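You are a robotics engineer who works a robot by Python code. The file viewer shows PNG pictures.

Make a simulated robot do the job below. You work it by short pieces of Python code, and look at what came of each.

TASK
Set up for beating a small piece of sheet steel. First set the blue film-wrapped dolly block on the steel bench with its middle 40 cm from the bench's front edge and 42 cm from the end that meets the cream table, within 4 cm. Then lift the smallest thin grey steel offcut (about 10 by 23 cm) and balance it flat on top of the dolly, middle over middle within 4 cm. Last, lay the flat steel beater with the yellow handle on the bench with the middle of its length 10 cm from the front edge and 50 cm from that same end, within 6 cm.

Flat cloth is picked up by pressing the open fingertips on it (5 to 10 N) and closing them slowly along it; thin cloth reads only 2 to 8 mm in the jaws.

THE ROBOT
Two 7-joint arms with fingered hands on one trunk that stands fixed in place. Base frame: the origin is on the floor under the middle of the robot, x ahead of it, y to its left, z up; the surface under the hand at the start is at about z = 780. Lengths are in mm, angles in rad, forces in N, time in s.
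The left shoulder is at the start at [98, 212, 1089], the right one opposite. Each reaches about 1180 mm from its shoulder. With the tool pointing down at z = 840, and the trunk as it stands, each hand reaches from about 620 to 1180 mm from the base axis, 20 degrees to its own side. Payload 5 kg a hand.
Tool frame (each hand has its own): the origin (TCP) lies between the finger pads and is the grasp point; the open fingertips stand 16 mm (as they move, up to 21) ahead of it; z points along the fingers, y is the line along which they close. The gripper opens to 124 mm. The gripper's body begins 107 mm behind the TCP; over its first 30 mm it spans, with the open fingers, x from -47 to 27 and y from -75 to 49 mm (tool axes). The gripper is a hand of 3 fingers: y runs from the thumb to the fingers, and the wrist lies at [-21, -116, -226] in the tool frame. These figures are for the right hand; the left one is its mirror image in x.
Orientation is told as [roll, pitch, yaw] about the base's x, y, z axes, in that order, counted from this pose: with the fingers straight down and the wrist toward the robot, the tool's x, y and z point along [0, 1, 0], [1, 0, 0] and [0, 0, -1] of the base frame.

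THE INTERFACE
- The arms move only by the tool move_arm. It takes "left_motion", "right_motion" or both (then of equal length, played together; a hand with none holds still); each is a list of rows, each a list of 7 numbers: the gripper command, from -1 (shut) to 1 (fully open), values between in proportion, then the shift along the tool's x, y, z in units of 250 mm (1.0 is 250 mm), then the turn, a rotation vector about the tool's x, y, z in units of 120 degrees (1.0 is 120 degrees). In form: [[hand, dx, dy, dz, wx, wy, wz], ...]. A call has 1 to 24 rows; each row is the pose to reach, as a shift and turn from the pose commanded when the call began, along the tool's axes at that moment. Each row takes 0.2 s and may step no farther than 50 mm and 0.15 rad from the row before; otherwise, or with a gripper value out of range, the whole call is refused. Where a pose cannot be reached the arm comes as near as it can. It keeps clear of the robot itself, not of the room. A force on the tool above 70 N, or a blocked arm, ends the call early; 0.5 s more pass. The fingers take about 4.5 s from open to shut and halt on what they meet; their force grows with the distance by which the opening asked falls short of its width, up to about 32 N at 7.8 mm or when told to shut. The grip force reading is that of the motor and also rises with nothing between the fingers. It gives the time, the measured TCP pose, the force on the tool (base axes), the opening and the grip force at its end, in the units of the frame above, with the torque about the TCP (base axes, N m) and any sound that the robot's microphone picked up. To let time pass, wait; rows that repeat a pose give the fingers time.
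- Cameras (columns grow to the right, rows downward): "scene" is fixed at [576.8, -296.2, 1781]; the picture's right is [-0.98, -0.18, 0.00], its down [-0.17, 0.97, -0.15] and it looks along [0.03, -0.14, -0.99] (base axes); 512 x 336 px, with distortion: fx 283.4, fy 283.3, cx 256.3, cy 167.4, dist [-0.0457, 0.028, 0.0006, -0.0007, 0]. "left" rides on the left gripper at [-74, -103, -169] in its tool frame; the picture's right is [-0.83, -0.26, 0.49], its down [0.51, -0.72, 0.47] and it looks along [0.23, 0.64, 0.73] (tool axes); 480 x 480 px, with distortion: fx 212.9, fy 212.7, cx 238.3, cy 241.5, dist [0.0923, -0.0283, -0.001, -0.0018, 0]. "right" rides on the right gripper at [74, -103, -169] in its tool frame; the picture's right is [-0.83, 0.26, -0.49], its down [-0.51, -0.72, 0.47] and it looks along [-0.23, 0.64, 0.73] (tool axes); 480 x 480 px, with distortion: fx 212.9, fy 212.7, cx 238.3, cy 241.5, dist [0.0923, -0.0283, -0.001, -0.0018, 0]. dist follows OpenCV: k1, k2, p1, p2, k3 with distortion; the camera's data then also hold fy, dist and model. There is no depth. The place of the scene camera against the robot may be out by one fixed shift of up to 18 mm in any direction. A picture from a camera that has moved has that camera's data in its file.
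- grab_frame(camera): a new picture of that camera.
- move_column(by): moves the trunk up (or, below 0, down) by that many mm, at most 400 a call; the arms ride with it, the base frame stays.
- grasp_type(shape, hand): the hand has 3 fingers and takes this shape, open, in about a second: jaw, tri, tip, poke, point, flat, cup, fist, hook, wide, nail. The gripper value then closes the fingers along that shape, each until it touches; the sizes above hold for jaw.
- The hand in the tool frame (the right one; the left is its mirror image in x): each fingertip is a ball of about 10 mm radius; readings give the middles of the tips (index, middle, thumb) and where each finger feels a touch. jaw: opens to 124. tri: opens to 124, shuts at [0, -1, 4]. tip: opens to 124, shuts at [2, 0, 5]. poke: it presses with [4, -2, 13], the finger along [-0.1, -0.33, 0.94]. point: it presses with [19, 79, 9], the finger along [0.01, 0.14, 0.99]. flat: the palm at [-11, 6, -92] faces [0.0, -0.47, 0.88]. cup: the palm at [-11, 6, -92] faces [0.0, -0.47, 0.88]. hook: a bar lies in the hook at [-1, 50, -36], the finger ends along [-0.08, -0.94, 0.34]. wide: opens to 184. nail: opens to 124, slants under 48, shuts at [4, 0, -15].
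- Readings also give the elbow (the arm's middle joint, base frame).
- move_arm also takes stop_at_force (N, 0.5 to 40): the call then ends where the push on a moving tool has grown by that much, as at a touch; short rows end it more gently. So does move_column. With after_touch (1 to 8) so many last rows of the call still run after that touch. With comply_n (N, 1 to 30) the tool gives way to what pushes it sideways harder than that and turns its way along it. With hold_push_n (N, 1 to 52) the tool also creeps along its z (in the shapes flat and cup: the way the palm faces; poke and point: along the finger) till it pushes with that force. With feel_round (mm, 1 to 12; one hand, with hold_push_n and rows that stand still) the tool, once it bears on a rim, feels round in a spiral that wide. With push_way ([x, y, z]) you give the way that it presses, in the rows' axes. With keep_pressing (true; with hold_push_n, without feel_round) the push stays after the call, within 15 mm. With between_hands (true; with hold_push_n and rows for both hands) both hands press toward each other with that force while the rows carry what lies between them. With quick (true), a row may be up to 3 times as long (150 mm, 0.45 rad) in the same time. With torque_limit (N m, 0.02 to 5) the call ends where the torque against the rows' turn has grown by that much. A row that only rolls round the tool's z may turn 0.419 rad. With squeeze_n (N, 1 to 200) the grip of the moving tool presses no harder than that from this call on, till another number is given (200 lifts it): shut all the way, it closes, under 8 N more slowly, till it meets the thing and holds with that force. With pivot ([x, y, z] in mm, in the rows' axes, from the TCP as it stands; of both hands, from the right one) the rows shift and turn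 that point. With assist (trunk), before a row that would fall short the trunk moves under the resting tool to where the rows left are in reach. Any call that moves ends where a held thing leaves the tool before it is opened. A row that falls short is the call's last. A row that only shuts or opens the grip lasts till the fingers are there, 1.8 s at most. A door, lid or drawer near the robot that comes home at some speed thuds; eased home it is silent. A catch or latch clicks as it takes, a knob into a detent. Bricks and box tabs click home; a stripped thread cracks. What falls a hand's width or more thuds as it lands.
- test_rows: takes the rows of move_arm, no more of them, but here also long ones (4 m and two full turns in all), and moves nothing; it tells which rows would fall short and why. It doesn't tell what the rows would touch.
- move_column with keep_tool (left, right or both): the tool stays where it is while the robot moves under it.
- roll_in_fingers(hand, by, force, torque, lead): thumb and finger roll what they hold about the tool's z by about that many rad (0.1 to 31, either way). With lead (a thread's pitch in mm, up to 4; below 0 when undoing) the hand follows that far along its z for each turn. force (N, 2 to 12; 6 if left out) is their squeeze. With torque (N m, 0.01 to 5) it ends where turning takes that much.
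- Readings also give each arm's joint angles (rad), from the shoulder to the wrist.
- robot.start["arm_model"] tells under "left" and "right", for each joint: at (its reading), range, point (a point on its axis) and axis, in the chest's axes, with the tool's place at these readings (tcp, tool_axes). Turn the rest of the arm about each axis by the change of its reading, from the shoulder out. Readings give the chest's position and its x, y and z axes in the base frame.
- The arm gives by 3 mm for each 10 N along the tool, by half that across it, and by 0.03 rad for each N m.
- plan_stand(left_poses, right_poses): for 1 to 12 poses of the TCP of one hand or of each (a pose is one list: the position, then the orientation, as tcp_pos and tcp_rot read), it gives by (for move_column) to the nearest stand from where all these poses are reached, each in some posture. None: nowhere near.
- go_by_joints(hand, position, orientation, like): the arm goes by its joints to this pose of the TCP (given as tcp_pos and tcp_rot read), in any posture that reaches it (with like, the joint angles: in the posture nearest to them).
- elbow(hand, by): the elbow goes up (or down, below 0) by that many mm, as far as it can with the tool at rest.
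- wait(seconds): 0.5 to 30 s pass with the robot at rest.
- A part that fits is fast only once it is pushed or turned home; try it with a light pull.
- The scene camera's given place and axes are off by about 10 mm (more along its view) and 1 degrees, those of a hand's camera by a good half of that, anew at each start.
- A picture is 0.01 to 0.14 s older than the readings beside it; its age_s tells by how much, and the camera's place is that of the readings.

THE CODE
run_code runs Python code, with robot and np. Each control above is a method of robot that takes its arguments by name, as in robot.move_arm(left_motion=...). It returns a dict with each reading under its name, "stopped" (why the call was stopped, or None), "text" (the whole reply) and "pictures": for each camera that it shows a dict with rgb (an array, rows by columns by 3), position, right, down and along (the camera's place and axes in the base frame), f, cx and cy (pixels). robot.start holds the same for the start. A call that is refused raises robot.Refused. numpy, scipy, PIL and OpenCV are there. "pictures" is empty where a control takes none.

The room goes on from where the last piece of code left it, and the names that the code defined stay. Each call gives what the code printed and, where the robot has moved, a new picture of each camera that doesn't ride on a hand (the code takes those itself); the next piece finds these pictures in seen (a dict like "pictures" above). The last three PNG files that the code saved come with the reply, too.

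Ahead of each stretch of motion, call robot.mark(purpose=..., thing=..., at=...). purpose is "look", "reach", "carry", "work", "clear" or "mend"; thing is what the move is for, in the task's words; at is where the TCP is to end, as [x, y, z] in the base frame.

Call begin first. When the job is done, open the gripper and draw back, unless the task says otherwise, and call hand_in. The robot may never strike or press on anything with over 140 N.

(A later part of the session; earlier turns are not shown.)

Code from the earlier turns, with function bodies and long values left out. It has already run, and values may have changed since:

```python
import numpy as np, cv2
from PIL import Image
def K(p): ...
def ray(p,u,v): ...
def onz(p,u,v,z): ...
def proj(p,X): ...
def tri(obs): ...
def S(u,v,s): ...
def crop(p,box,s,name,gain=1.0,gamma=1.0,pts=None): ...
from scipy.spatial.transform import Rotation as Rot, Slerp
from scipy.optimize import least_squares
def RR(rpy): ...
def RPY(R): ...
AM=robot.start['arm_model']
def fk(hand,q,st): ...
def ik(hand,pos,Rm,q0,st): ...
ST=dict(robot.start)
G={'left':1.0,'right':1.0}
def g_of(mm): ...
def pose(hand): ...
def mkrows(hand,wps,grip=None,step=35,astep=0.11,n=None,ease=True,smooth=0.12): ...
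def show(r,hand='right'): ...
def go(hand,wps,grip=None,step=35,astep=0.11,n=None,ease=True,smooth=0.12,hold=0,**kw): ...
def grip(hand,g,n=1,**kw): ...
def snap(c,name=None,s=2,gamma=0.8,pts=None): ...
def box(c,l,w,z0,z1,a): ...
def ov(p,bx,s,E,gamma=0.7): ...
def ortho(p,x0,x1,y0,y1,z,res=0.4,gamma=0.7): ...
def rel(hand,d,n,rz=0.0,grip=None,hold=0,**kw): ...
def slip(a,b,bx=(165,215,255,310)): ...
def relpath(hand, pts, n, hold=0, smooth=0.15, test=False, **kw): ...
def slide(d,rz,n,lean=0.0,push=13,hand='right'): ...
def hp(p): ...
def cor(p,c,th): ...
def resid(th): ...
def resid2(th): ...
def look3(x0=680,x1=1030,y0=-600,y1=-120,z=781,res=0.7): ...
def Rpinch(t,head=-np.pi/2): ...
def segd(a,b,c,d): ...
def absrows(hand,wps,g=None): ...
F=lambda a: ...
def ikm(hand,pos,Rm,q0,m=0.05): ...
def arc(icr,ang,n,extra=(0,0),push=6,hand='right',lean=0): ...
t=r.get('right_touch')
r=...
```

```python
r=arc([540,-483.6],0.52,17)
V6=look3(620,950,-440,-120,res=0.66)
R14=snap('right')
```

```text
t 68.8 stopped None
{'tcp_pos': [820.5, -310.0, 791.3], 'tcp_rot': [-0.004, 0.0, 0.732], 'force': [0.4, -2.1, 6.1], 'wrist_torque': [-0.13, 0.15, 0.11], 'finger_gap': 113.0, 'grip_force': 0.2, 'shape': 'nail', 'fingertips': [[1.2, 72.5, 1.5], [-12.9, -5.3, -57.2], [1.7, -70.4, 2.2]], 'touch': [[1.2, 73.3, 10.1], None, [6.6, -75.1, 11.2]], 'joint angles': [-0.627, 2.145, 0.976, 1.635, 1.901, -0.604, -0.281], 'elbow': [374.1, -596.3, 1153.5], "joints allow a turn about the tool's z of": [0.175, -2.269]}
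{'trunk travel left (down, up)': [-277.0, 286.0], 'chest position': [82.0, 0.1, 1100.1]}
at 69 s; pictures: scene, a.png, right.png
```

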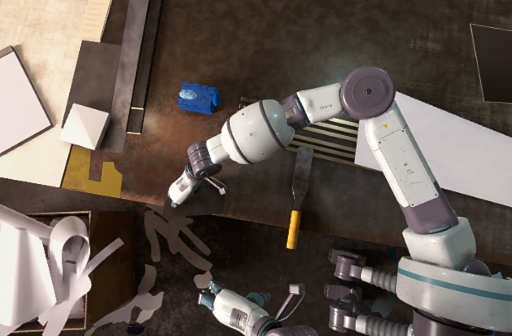

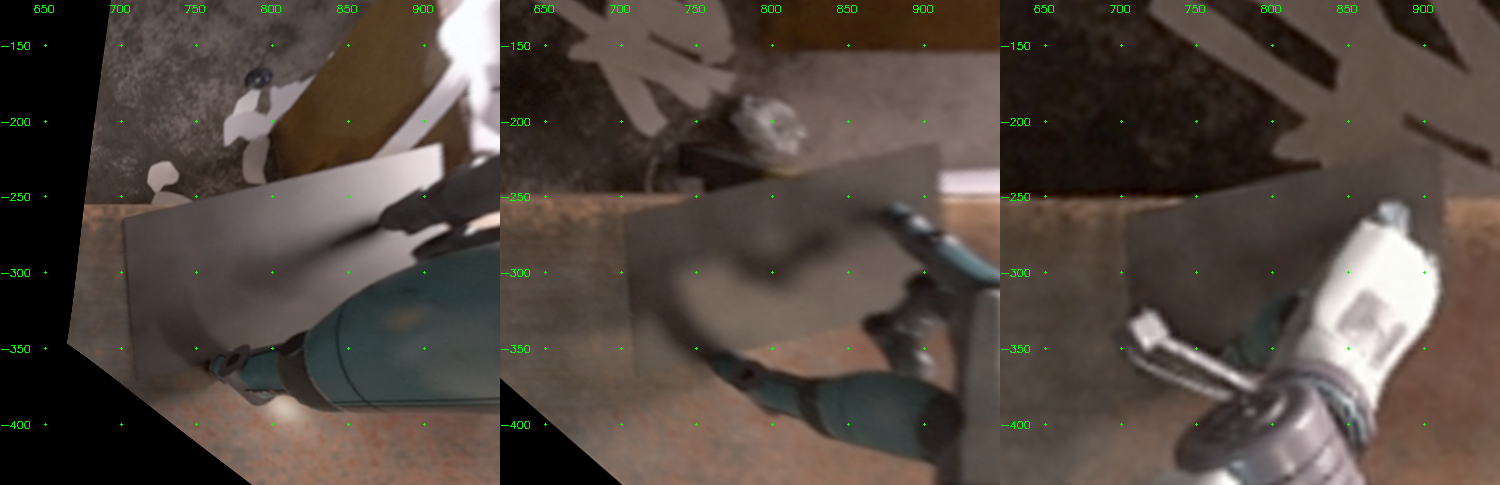

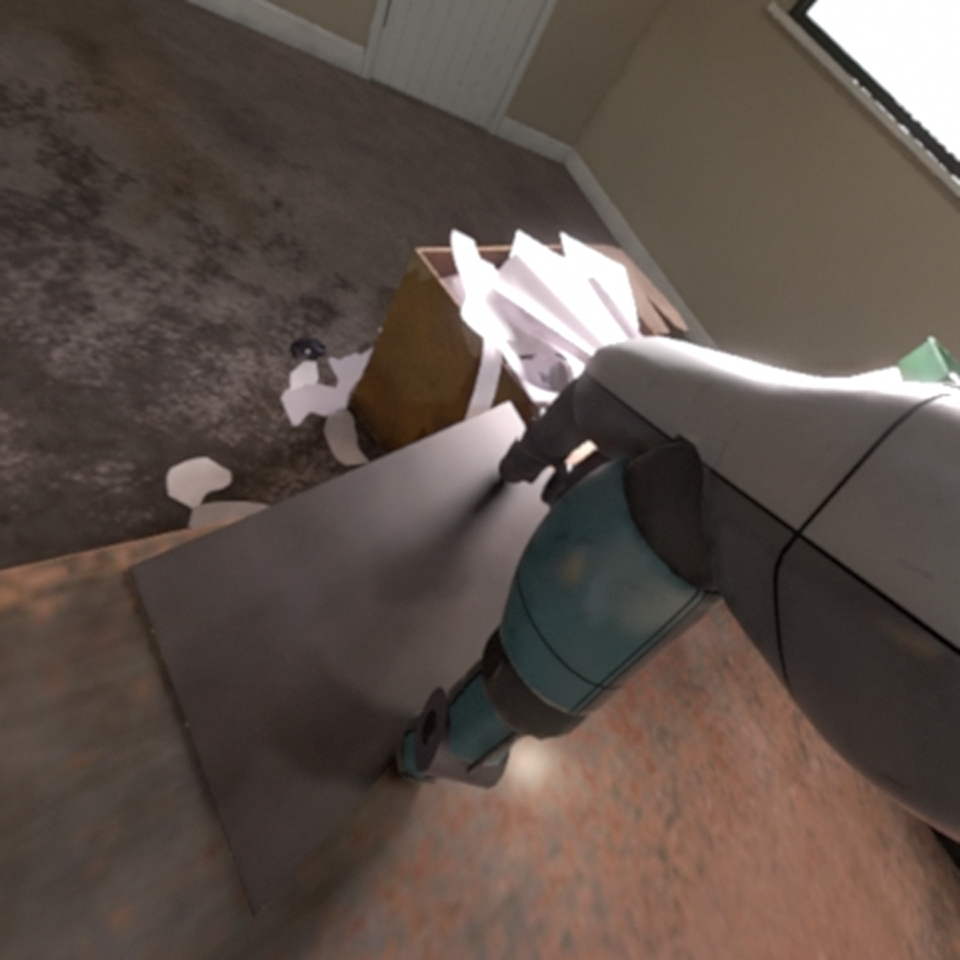

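```python
for t in(0.2,0.3):
  for hd in(-0.9,-0.75,-0.6,-0.45,-0.3):
    out=[]
    for x in(780,800,820,840,860):
        q,e=ikm('right',np.array([x,-222,781]),Rpinch(t,hd),np.array([-.8,2.4,1.3,1.6,1,-1.6,-1.2]));out.append(round(e))
    j=fk('right',q,ST)[2];print(t,hd,out,q,j[3].round(),j[5].round())
Image.fromarray(np.hstack([ortho(p,690,930,-390,-190,781,res=0.48) for p in V6])).save('a.png')
crop(V6[1],(290,90,420,230),7,'b.png',gamma=0.8)
```

```text
0.2 -0.9 [5, 10, 15, 21, 26] [-1.1   2.52  1.49  1.71  0.76 -1.66 -1.15] [ 501. -463. 1020.] [729. -89. 949.]
0.2 -0.75 [0, 0, 0, 5, 10] [-1.1   2.52  1.48  1.73  0.72 -1.62 -1.24] [ 501. -463. 1020.] [720. -86. 943.]
0.2 -0.6 [0, 0, 0, 0, 0] [-0.96  2.52  1.28  1.77  0.78 -1.47 -1.24] [ 506. -464. 1070.] [709. -93. 939.]
0.2 -0.45 [0, 0, 0, 0, 0] [-0.91  2.47  1.21  1.83  0.76 -1.35 -1.31] [ 493. -484. 1088.] [ 691. -117.  939.]
0.2 -0.3 [0, 0, 0, 0, 0] [-0.9   2.41  1.19  1.88  0.72 -1.24 -1.42] [ 476. -508. 1091.] [ 677. -143.  939.]
0.3 -0.9 [0, 4, 9, 15, 21] [-1.1   2.52  1.53  1.69  0.85 -1.64 -1.18] [ 501. -463. 1022.] [743. -96. 965.]
0.3 -0.75 [0, 0, 0, 1, 7] [-1.1   2.52  1.52  1.7   0.82 -1.6  -1.28] [ 501. -463. 1021.] [736. -92. 960.]
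0.3 -0.6 [0, 0, 0, 0, 0] [-0.93  2.51  1.27  1.75  0.91 -1.42 -1.29] [ 505. -467. 1084.] [ 722. -102.  958.]
0.3 -0.45 [0, 0, 0, 0, 0] [-0.91  2.46  1.24  1.8   0.88 -1.33 -1.39] [ 491. -488. 1091.] [ 706. -124.  958.]
0.3 -0.3 [0, 0, 0, 0, 0] [-0.89  2.4   1.23  1.85  0.86 -1.23 -1.51] [ 475. -509. 1094.] [ 693. -148.  958.]
at 69 s; pictures: a.png, b.png
```

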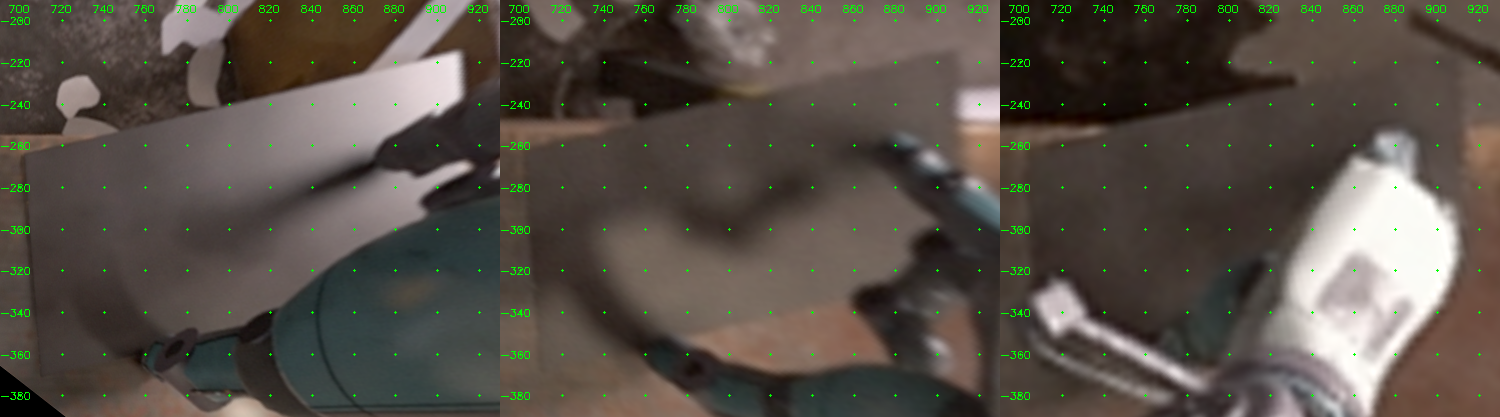

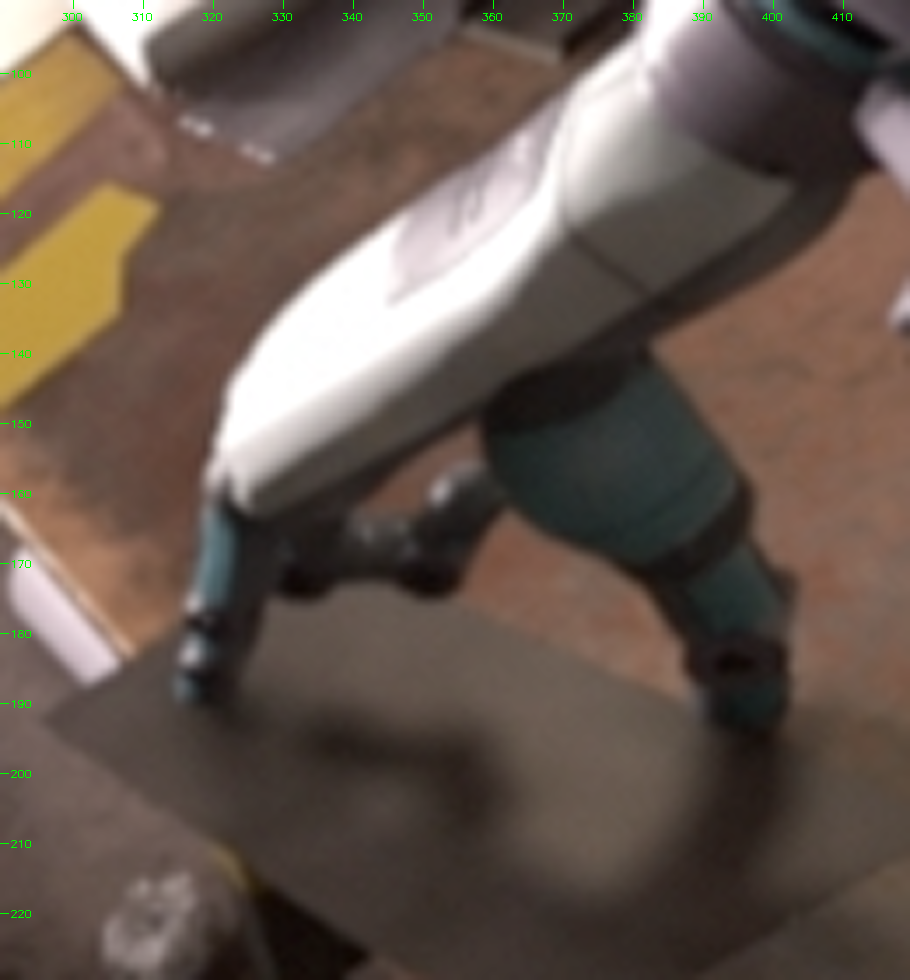

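```python
robot.mark(purpose='work',thing='smallest thin grey steel offcut',at=[874,-238,791])
r=rel('right',[0,0,18],3)
wps=[[880,-280,810,0,0,1.5],[886,-271,801,0,0,1.6]]
t=robot.test_rows(right_motion=absrows('right',wps+[[868,-220,791,0,0,1.7]]))['text'];print(t)
if t.startswith('every'):
    r=go('right',wps)
V7=look3(690,950,-400,-160,res=0.52)
```

```text
t 70.3 stopped None
{'tcp_pos': [820.3, -309.7, 806.4], 'tcp_rot': [-0.003, -0.005, 0.729], 'force': [0.0, -0.5, 0.9], 'wrist_torque': [-0.02, 0.0, 0.0], 'finger_gap': 120.6, 'grip_force': 0.1, 'shape': 'nail', 'fingertips': [[-0.4, 69.2, 2.3], [-12.9, -5.3, -57.2], [1.0, -72.4, 1.5]], 'joint angles': [-0.604, 2.138, 0.979, 1.646, 1.904, -0.62, -0.274], 'elbow': [366.7, -598.7, 1161.3], "joints allow a turn about the tool's z of": [2.967, -2.269]}
{'trunk travel left (down, up)': [-277.0, 286.0], 'chest position': [82.6, 0.1, 1099.9]}
every row is in reach
right fingertips at the last pose, as now bent (base frame): [[858.0, -152.0, 787.0], [881.0, -224.0, 847.0], [876.0, -292.0, 788.0]]
t 72.8 stopped None
{'tcp_pos': [886.4, -271.9, 799.5], 'tcp_rot': [-0.002, 0.002, 1.608], 'force': [0.7, 0.6, -0.2], 'wrist_torque': [-0.05, 0.02, 0.0], 'finger_gap': 116.7, 'grip_force': 0.1, 'shape': 'nail', 'fingertips': [[-0.9, 69.5, 3.6], [-12.9, -5.3, -57.2], [0.4, -72.4, 2.0]], 'joint angles': [-0.89, 2.445, 1.309, 1.045, 2.37, -1.251, -1.443], 'elbow': [486.9, -490.0, 1098.6], "joints allow a turn about the tool's z of": [1.222, -0.349]}
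{'trunk travel left (down, up)': [-277.0, 286.0], 'chest position': [82.5, -0.1, 1099.9]}
at 73 s; pictures: scene, a.png
```

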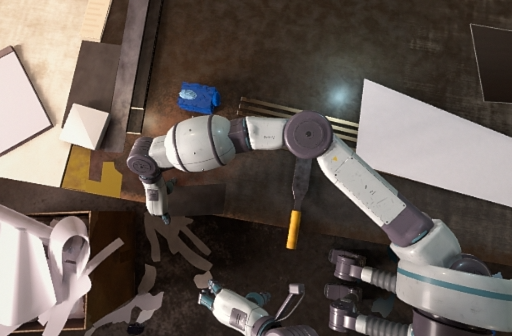

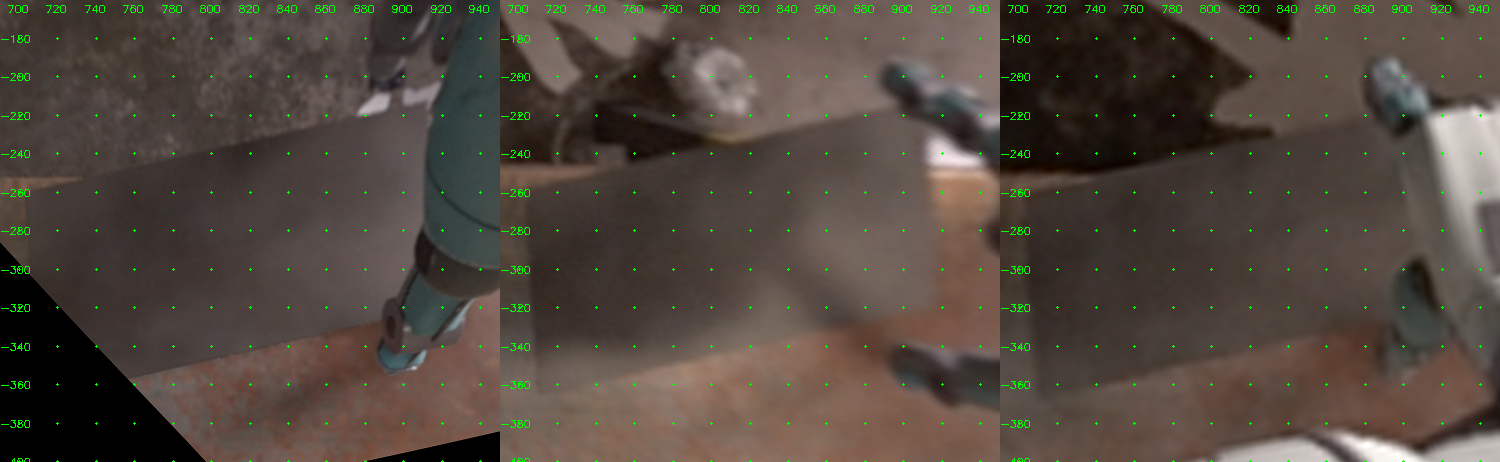

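```python
r=rel('right',[0,5,-7],3,hold=1,hold_push_n=5)
r=rel('right',[-12,28,0],7,hold_push_n=5)
V8=look3(670,930,-390,-150,res=0.52)
```

```text
t 76.1 stopped None
{'tcp_pos': [887.2, -265.5, 790.0], 'tcp_rot': [-0.003, 0.017, 1.603], 'force': [0.0, -1.0, 4.0], 'wrist_torque': [-0.35, 0.01, -0.01], 'finger_gap': 117.2, 'grip_force': 0.1, 'shape': 'nail', 'fingertips': [[-0.9, 69.5, 3.6], [-12.9, -5.3, -57.2], [-0.2, -74.1, 2.5]], 'touch': [None, None, [-0.4, -73.7, 9.6]], 'joint angles': [-0.897, 2.45, 1.302, 1.049, 2.36, -1.234, -1.436], 'elbow': [490.0, -489.6, 1094.8], "joints allow a turn about the tool's z of": [1.047, -0.349]}
{'trunk travel left (down, up)': [-277.0, 286.0], 'chest position': [82.2, 0.1, 1099.6]}
t 77.8 stopped None
{'tcp_pos': [873.8, -239.7, 790.1], 'tcp_rot': [-0.005, 0.019, 1.605], 'force': [0.6, -1.8, 5.1], 'wrist_torque': [-0.45, -0.02, 0.08], 'finger_gap': 113.9, 'grip_force': 0.1, 'shape': 'nail', 'fingertips': [[-0.9, 69.5, 3.6], [-12.9, -5.3, -57.2], [0.4, -70.3, 1.6]], 'touch': [None, None, [1.7, -70.7, 11.0]], 'joint angles': [-0.883, 2.443, 1.292, 1.133, 2.344, -1.183, -1.382], 'elbow': [490.2, -491.0, 1099.2], "joints allow a turn about the tool's z of": [1.047, -0.349]}
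{'trunk travel left (down, up)': [-277.0, 286.0], 'chest position': [82.3, 0.0, 1099.6]}
at 78 s; pictures: scene, a.png
```

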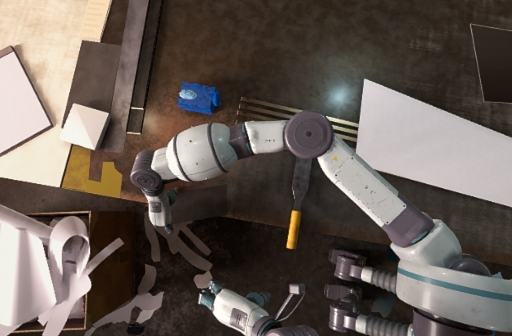

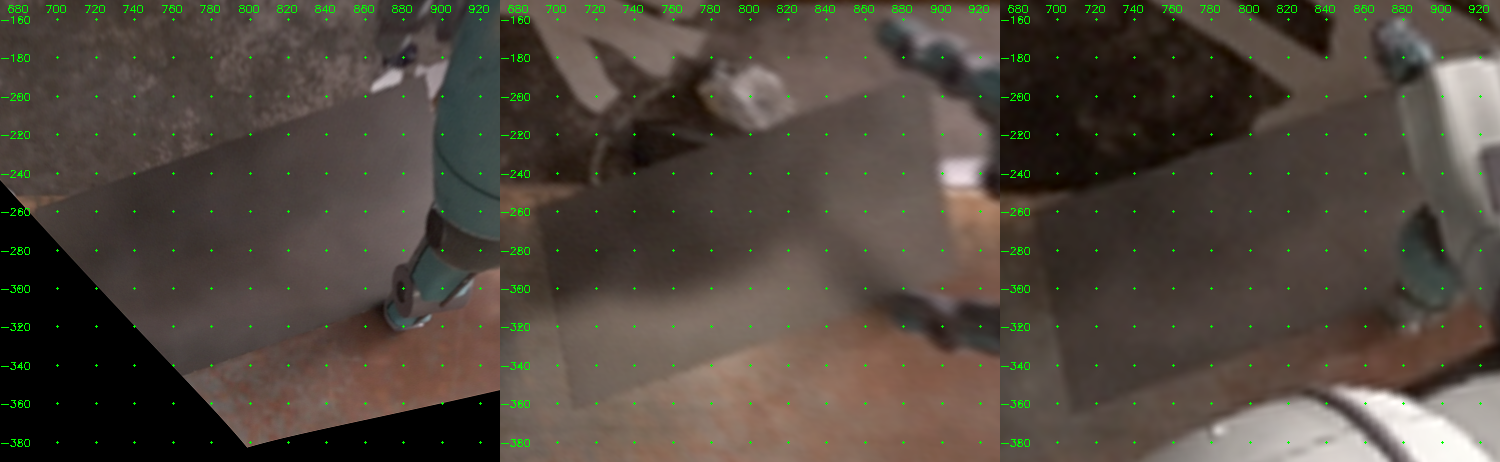

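```python
r=rel('right',[-5,9,0],3,hold_push_n=5)
robot.mark(purpose='reach',thing='smallest thin grey steel offcut',at=[830,-229,781])
r=rel('right',[0,-1,35],4)
r=robot.grasp_type(shape='jaw',hand='right');show(r);G['right']=1.0
V9=look3(670,930,-390,-150,res=0.52)
HD,TT=-0.65,0.22
wr=[[835,-200,835,*RPY(Rpinch(0.85,-1.0))],[803,-193,815,*RPY(Rpinch(0.35,HD-0.05))],[803,-194,781,*RPY(Rpinch(TT,HD))]]
wl=[[650,140,1020,0,0,0]]
rr=mkrows('right',wr,grip=g_of(45),smooth=0.1);n=len(rr)
rl=mkrows('left',wl,n=11);rl+=[rl[-1]]*(n-11)
print(n,robot.test_rows(right_motion=rr,left_motion=rl)['text'])
```

```text
t 80.8 stopped None
{'tcp_pos': [869.1, -229.8, 790.2], 'tcp_rot': [-0.006, 0.017, 1.608], 'force': [2.0, -2.3, 6.1], 'wrist_torque': [-0.39, -0.01, 0.07], 'finger_gap': 113.5, 'grip_force': 0.1, 'shape': 'nail', 'fingertips': [[-0.9, 69.5, 3.6], [-12.9, -5.3, -57.2], [1.0, -69.7, 2.4]], 'touch': [None, None, [1.4, -71.2, 11.5]], 'joint angles': [-0.88, 2.442, 1.288, 1.159, 2.34, -1.169, -1.365], 'elbow': [490.3, -493.9, 1100.1], "joints allow a turn about the tool's z of": [1.047, -0.349]}
{'trunk travel left (down, up)': [-277.0, 286.0], 'chest position': [82.3, 0.1, 1099.6]}
t 82.1 stopped None
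{'tcp_pos': [868.8, -232.5, 821.6], 'tcp_rot': [-0.003, 0.005, 1.606], 'force': [0.0, 0.3, -0.3], 'wrist_torque': [-0.03, 0.01, -0.02], 'finger_gap': 120.0, 'grip_force': 0.2, 'shape': 'nail', 'fingertips': [[-0.9, 69.5, 3.6], [-12.9, -5.3, -57.2], [0.6, -72.2, 2.0]], 'joint angles': [-0.845, 2.429, 1.297, 1.168, 2.353, -1.201, -1.346], 'elbow': [481.7, -498.4, 1112.9], "joints allow a turn about the tool's z of": [1.047, -0.349]}
{'trunk travel left (down, up)': [-277.0, 286.0], 'chest position': [82.6, 0.1, 1099.6]}
t 83.0 stopped None
{'tcp_pos': [868.6, -232.5, 821.9], 'tcp_rot': [-0.001, 0.005, 1.606], 'force': [0.1, -0.1, 0.5], 'wrist_torque': [-0.01, 0.01, -0.01], 'finger_gap': 116.3, 'grip_force': 0.1, 'shape': 'jaw', 'fingertips': [[7.7, 67.4, 5.0], [-15.4, 67.2, 4.4], [0.6, -72.2, 2.0]], 'joint angles': [-0.843, 2.429, 1.297, 1.169, 2.353, -1.201, -1.344], 'elbow': [481.7, -498.4, 1112.9]}
{'trunk travel left (down, up)': [-277.0, 286.0], 'chest position': [82.7, 0.0, 1099.6]}
17 every row is in reach
left fingertips at the last pose, as now bent (base frame): [[722.0, 131.0, 1015.0], [723.0, 156.0, 1014.0], [579.0, 141.0, 1017.0]]
right fingertips at the last pose, as now bent (base frame): [[791.0, -193.0, 715.0], [804.0, -174.0, 711.0], [818.0, -203.0, 851.0]]
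at 83 s; pictures: scene, a.png
```

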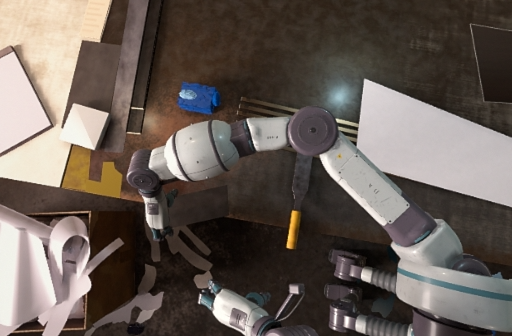

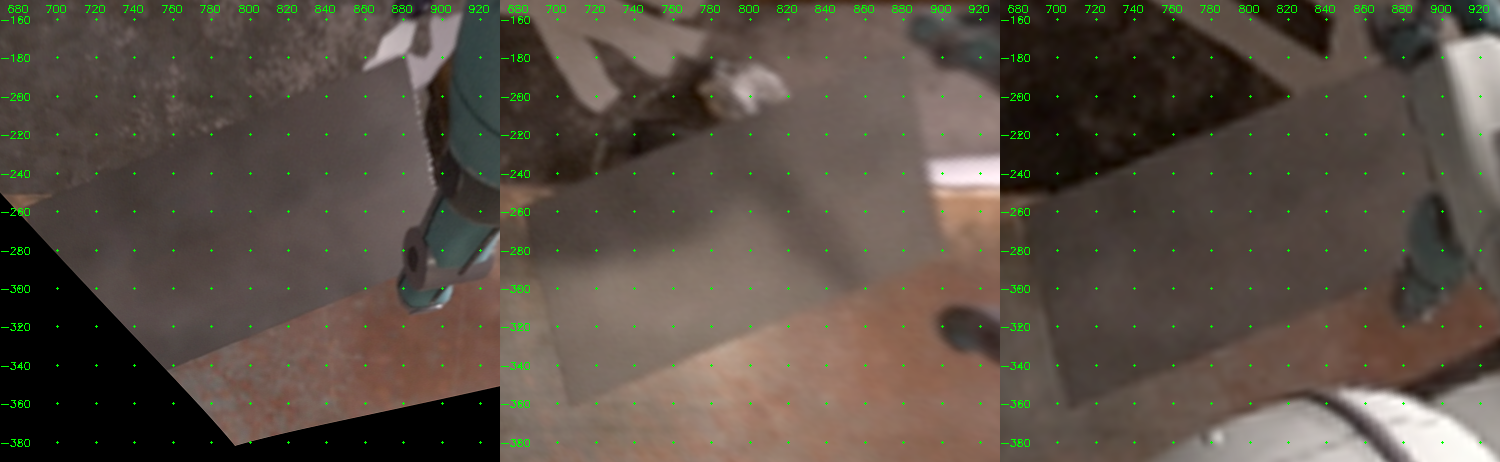

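```python
poly=np.array([[683,-256],[883,-179],[904,-286],[706,-362]],'f4')
def handpts(gap):
    g=gap/2+10;k=gap/124;out=[]
    for x in(8,-16):
        pl=np.array([[x,g,5],[x,27+k*52,-17-k*2],[x*1.4,42+k*38,-42-k*8],[x*1.6,40,-85],[x*1.6,25,-120]])
        for a,b in zip(pl,pl[1:]):out+=list(np.linspace(a,b,5))
    pl=np.array([[0,-g,4],[0,-28-k*44,-22],[0,-50-k*10,-60]])
    for a,b in zip(pl,pl[1:]):out+=list(np.linspace(a,b,5))
    return np.array(out)
def clear(rows,g0,g1):
    p0,Ra=pose('right');res=[]
    for i,w in enumerate(rows):
        best=[]
        for rate in(20,35):
            gap=max(g1,g0-rate*0.2*(i+1));R=Ra@Rot.from_rotvec(np.array(w[4:])*2*np.pi/3).as_matrix();X=handpts(gap)@R.T+p0+Ra@np.array(w[1:4])*250
            ds=[np.hypot(max(0,-cv2.pointPolygonTest(poly,(float(x),float(y)),True)),z-781) for x,y,z in X]
            db=np.hypot(np.maximum(0,X[:,1]+251),np.maximum(0,X[:,2]-780));best.append((min(ds)-11,db.min()-11))
        res.append(tuple(int(a) for a in np.min(best,axis=0)))
    print(res)
clear(rr,124,45)
wr=[[835,-198,835,*RPY(Rpinch(0.85,-1.0))],[797,-186,815,*RPY(Rpinch(0.35,HD-0.05))],[797,-190,782,*RPY(Rpinch(TT,HD))]]
rr=mkrows('right',wr,grip=g_of(45),smooth=0.1);n=len(rr);clear(rr,124,45)
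rl=mkrows('left',wl,n=11);rl+=[rl[-1]]*(n-11)
print(n,robot.test_rows(right_motion=rr,left_motion=rl)['text'])
```

```text
[(27, 29), (25, 34), (24, 41), (23, 47), (23, 52), (22, 57), (21, 60), (21, 64), (20, 62), (18, 58), (14, 54), (11, 51), (8, 48), (7, 46), (6, 44), (16, 42), (20, 40)]
[(27, 29), (25, 34), (24, 41), (24, 47), (23, 52), (23, 57), (22, 60), (22, 65), (22, 64), (20, 61), (17, 57), (15, 55), (14, 54), (14, 52), (13, 50), (19, 46), (22, 44)]
17 every row is in reach
left fingertips at the last pose, as now bent (base frame): [[722.0, 131.0, 1015.0], [723.0, 156.0, 1014.0], [579.0, 141.0, 1017.0]]
right fingertips at the last pose, as now bent (base frame): [[785.0, -189.0, 716.0], [798.0, -170.0, 712.0], [812.0, -199.0, 852.0]]
at 85 s; pictures: scene
```

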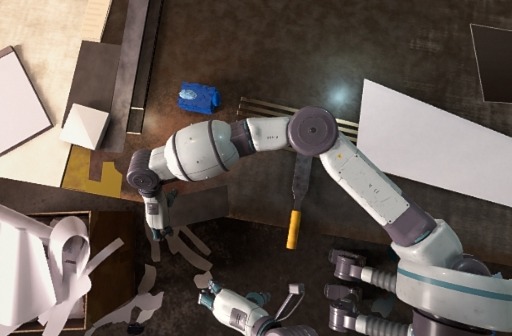

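```python
rr=mkrows('right',wr,grip=g_of(40),smooth=0.1,n=20);n=len(rr);clear(rr,124,40)
rl=mkrows('left',wl,n=12);rl+=[rl[-1]]*(n-12)
r=robot.move_arm(right_motion=rr,left_motion=rl);G['right']=g_of(40);show(r)
V10=look3(670,930,-390,-150,res=0.52)
R15=snap('right');snap('left')
```

```text
[(27, 29), (25, 33), (24, 39), (23, 43), (23, 48), (22, 52), (22, 55), (21, 58), (21, 61), (21, 62), (21, 61), (20, 58), (18, 56), (16, 55), (14, 53), (14, 52), (13, 51), (12, 49), (18, 46), (20, 44)]
t 91.8 stopped None
{'tcp_pos': [799.2, -187.6, 781.0], 'tcp_rot': [-0.021, 1.347, 2.469], 'force': [-0.4, 0.6, -0.1], 'wrist_torque': [0.02, 0.01, 0.0], 'finger_gap': 38.7, 'grip_force': 0.1, 'shape': 'jaw', 'fingertips': [[7.9, 30.0, 4.6], [-16.5, 29.8, 5.2], [-2.0, -31.4, 2.9]], 'joint angles': [-0.897, 2.559, 1.204, 1.892, 0.857, -1.55, -1.054], 'elbow': [515.9, -446.7, 1092.9], "joints allow a turn about the tool's z of": [2.618, -0.175]}
{'trunk travel left (down, up)': [-277.0, 286.0], 'chest position': [82.7, 0.0, 1099.8]}
at 92 s; pictures: scene, a.png, right.png, left.png
```

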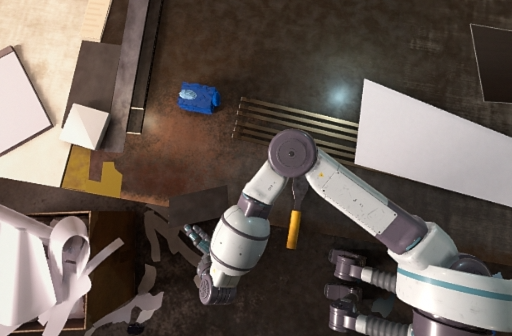

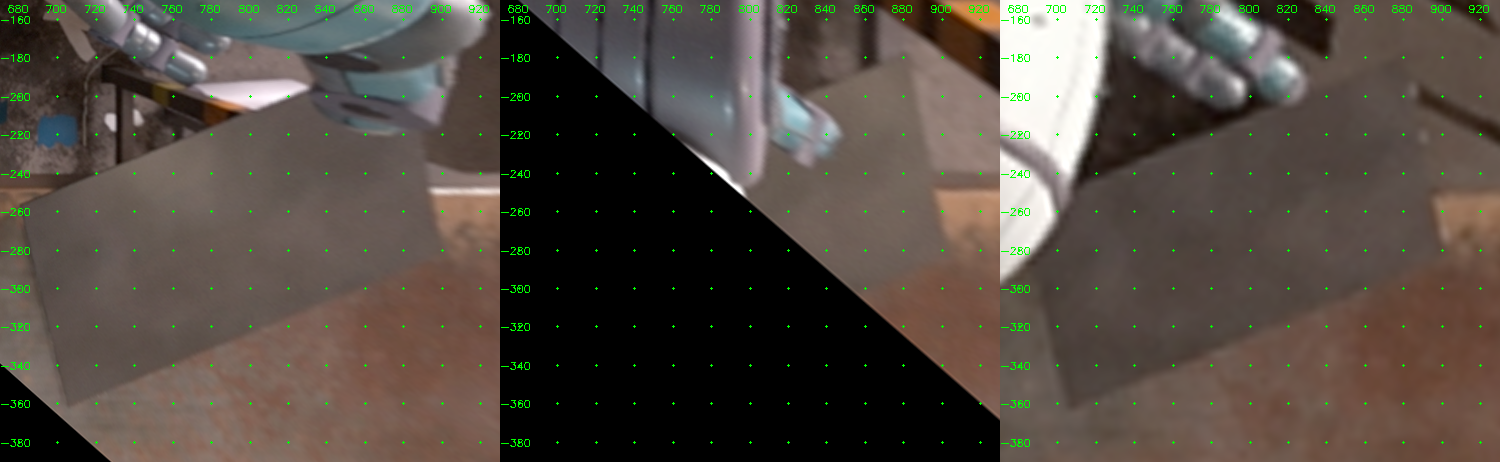

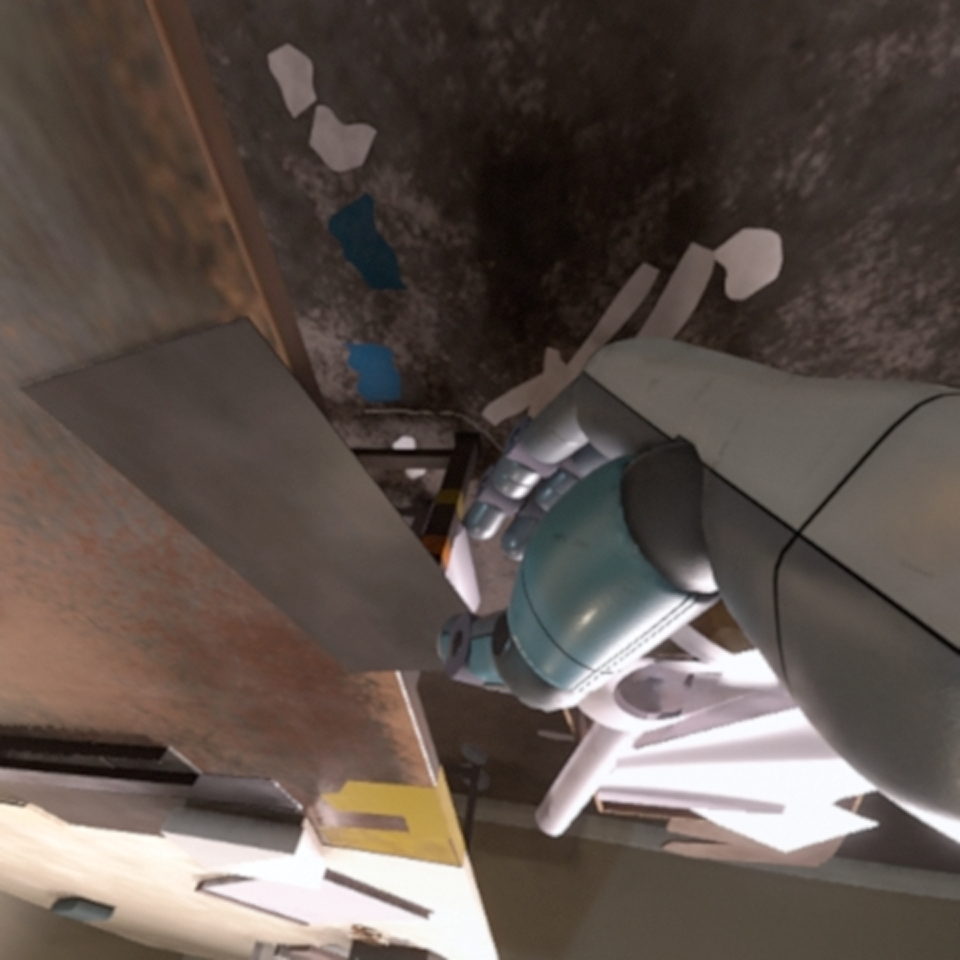

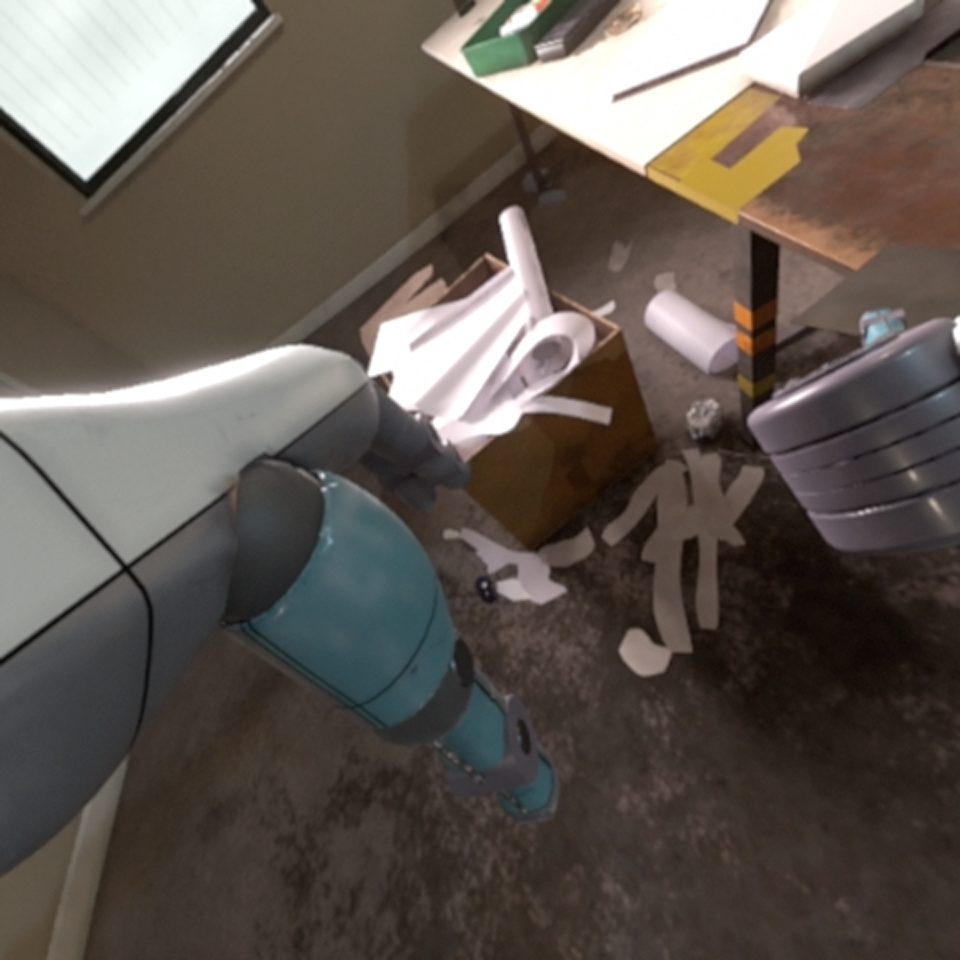

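```python
crop(V10[1],(290,30,440,150),8,'b.png',gamma=0.9,pts=proj(V10[1],[[1301,-251,780],[1080,-251,780],[1301,-251,765],[1080,-251,765],[900,-251,780]]))
crop(V10[0],(140,320,270,480),6,'c.png',gamma=0.9,pts=proj(V10[0],[[1301,-251,780],[1080,-251,780],[1301,-251,765],[1080,-251,765],[900,-251,780]]))
```

```text
at 92 s; pictures: b.png, c.png
```

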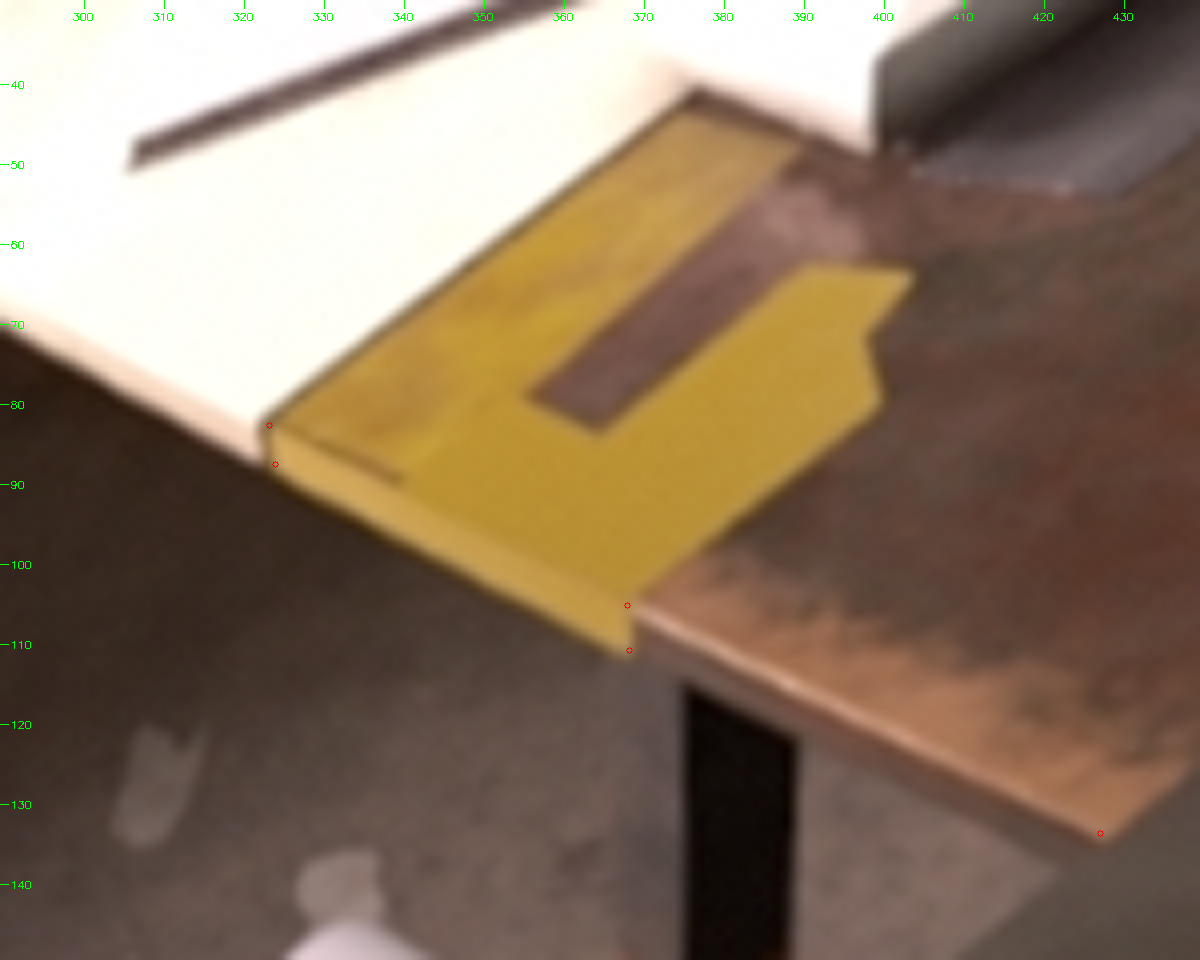

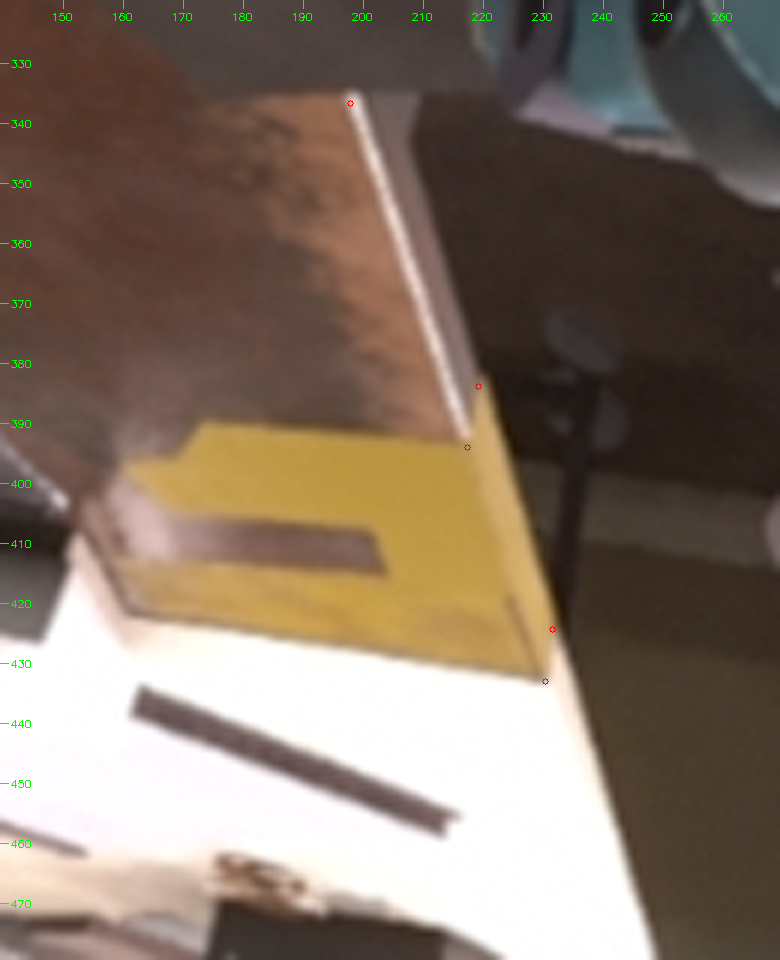

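```python
robot.mark(purpose='reach',thing='smallest thin grey steel offcut',at=[820,-226,782])
r=go('right',[[820,-226,782,*RPY(Rpinch(TT,-0.72))]],n=7,grip=g_of(24))
print(ST['right_force'])
r=grip('right',-1,4)
V11=look3(670,930,-390,-150,res=0.52)
R16=snap('right')
```

```text
t 93.7 stopped None
{'tcp_pos': [817.8, -225.7, 783.6], 'tcp_rot': [0.008, 1.352, 2.434], 'force': [-0.1, -0.9, -0.9], 'wrist_torque': [-0.03, 0.0, -0.01], 'finger_gap': 23.2, 'grip_force': 0.0, 'shape': 'jaw', 'fingertips': [[8.1, 21.2, 4.5], [-16.9, 22.4, 5.1], [0.2, -22.5, 3.9]], 'joint angles': [-0.894, 2.527, 1.201, 1.834, 0.867, -1.536, -1.08], 'elbow': [507.1, -459.7, 1094.3], "joints allow a turn about the tool's z of": [2.793, -0.175]}
{'trunk travel left (down, up)': [-277.0, 286.0], 'chest position': [81.8, -0.6, 1100.4]}
[-0.1, -0.9, -0.9]
t 95.6 stopped None
{'tcp_pos': [817.9, -225.9, 783.2], 'tcp_rot': [0.002, 1.352, 2.429], 'force': [0.0, 0.2, -0.3], 'mean force': [-0.06, 0.05, -0.01], 'wrist_torque': [0.05, -0.05, -0.02], 'finger_gap': 0.1, 'grip_force': 31.8, 'shape': 'jaw', 'fingertips': [[9.8, 8.1, 5.7], [-16.3, 9.2, 3.5], [-0.8, -6.5, 2.1]], 'touch': [[9.9, 1.4, 3.4], [-16.6, 1.6, 2.3], [0.1, 0.2, 4.0]], 'joint angles': [-0.894, 2.527, 1.201, 1.834, 0.867, -1.534, -1.079], 'elbow': [507.1, -459.7, 1094.3], "joints allow a turn about the tool's z of": [2.793, -0.175]}
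{'trunk travel left (down, up)': [-277.0, 286.0], 'chest position': [81.9, -0.8, 1100.3]}
at 96 s; pictures: scene, a.png, right.png
```

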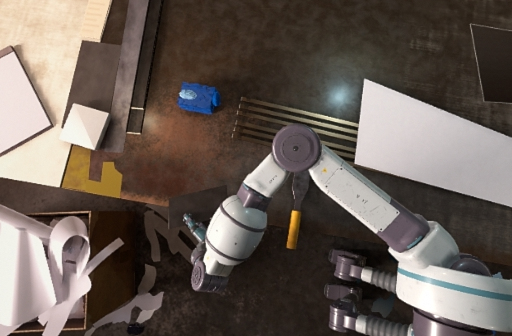

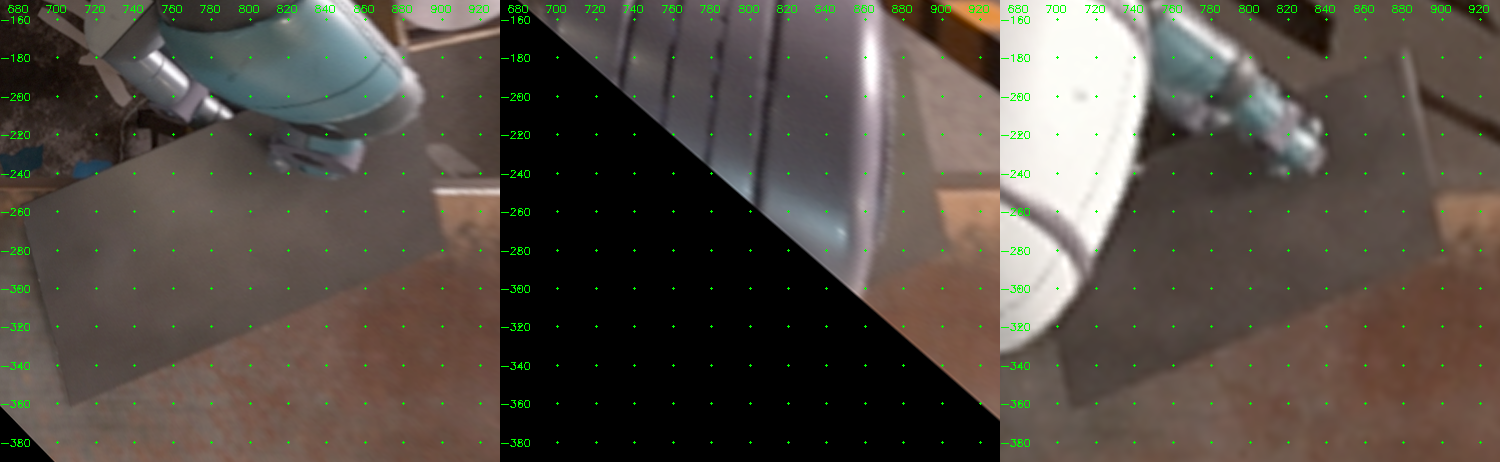

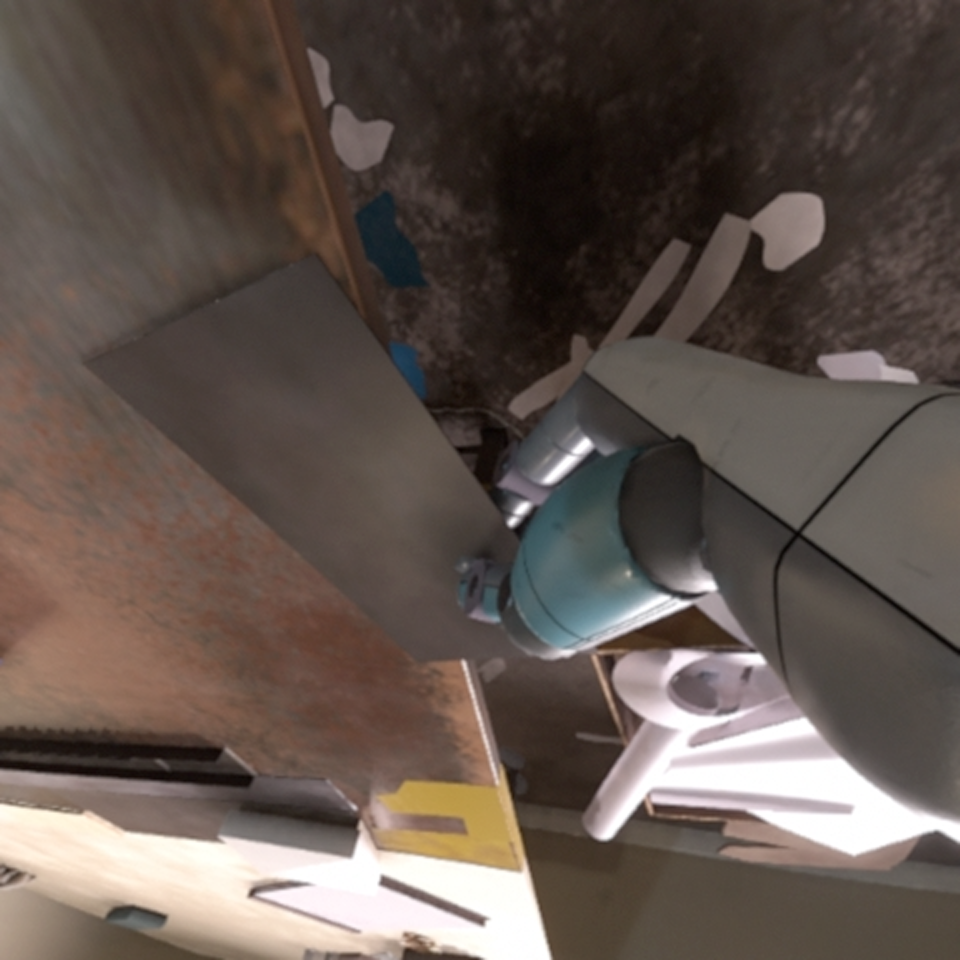

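```python
robot.mark(purpose='carry',thing='smallest thin grey steel offcut',at=[880,-588,843])
r=rel('right',[0,0,30],6)
V12=look3(670,930,-390,-150,z=811,res=0.52)
R17=snap('right')
```

```text
t 97.3 stopped None
{'tcp_pos': [819.4, -227.8, 812.7], 'tcp_rot': [0.005, 1.355, 2.427], 'force': [-0.4, 1.2, -2.2], 'wrist_torque': [0.04, -0.05, -0.02], 'finger_gap': 0.1, 'grip_force': 32.3, 'shape': 'jaw', 'fingertips': [[7.9, 9.0, 6.1], [-14.6, 6.3, 4.5], [0.6, -7.6, 1.4]], 'touch': [[7.6, 2.7, 3.8], [-14.9, -0.1, 3.2], [-1.4, 1.0, 3.0]], 'joint angles': [-0.859, 2.519, 1.222, 1.847, 0.902, -1.562, -1.098], 'elbow': [505.9, -461.9, 1108.2], "joints allow a turn about the tool's z of": [2.793, -0.349]}
{'trunk travel left (down, up)': [-277.0, 286.0], 'chest position': [82.1, -1.2, 1098.4]}
at 97 s; pictures: scene, a.png, right.png
```

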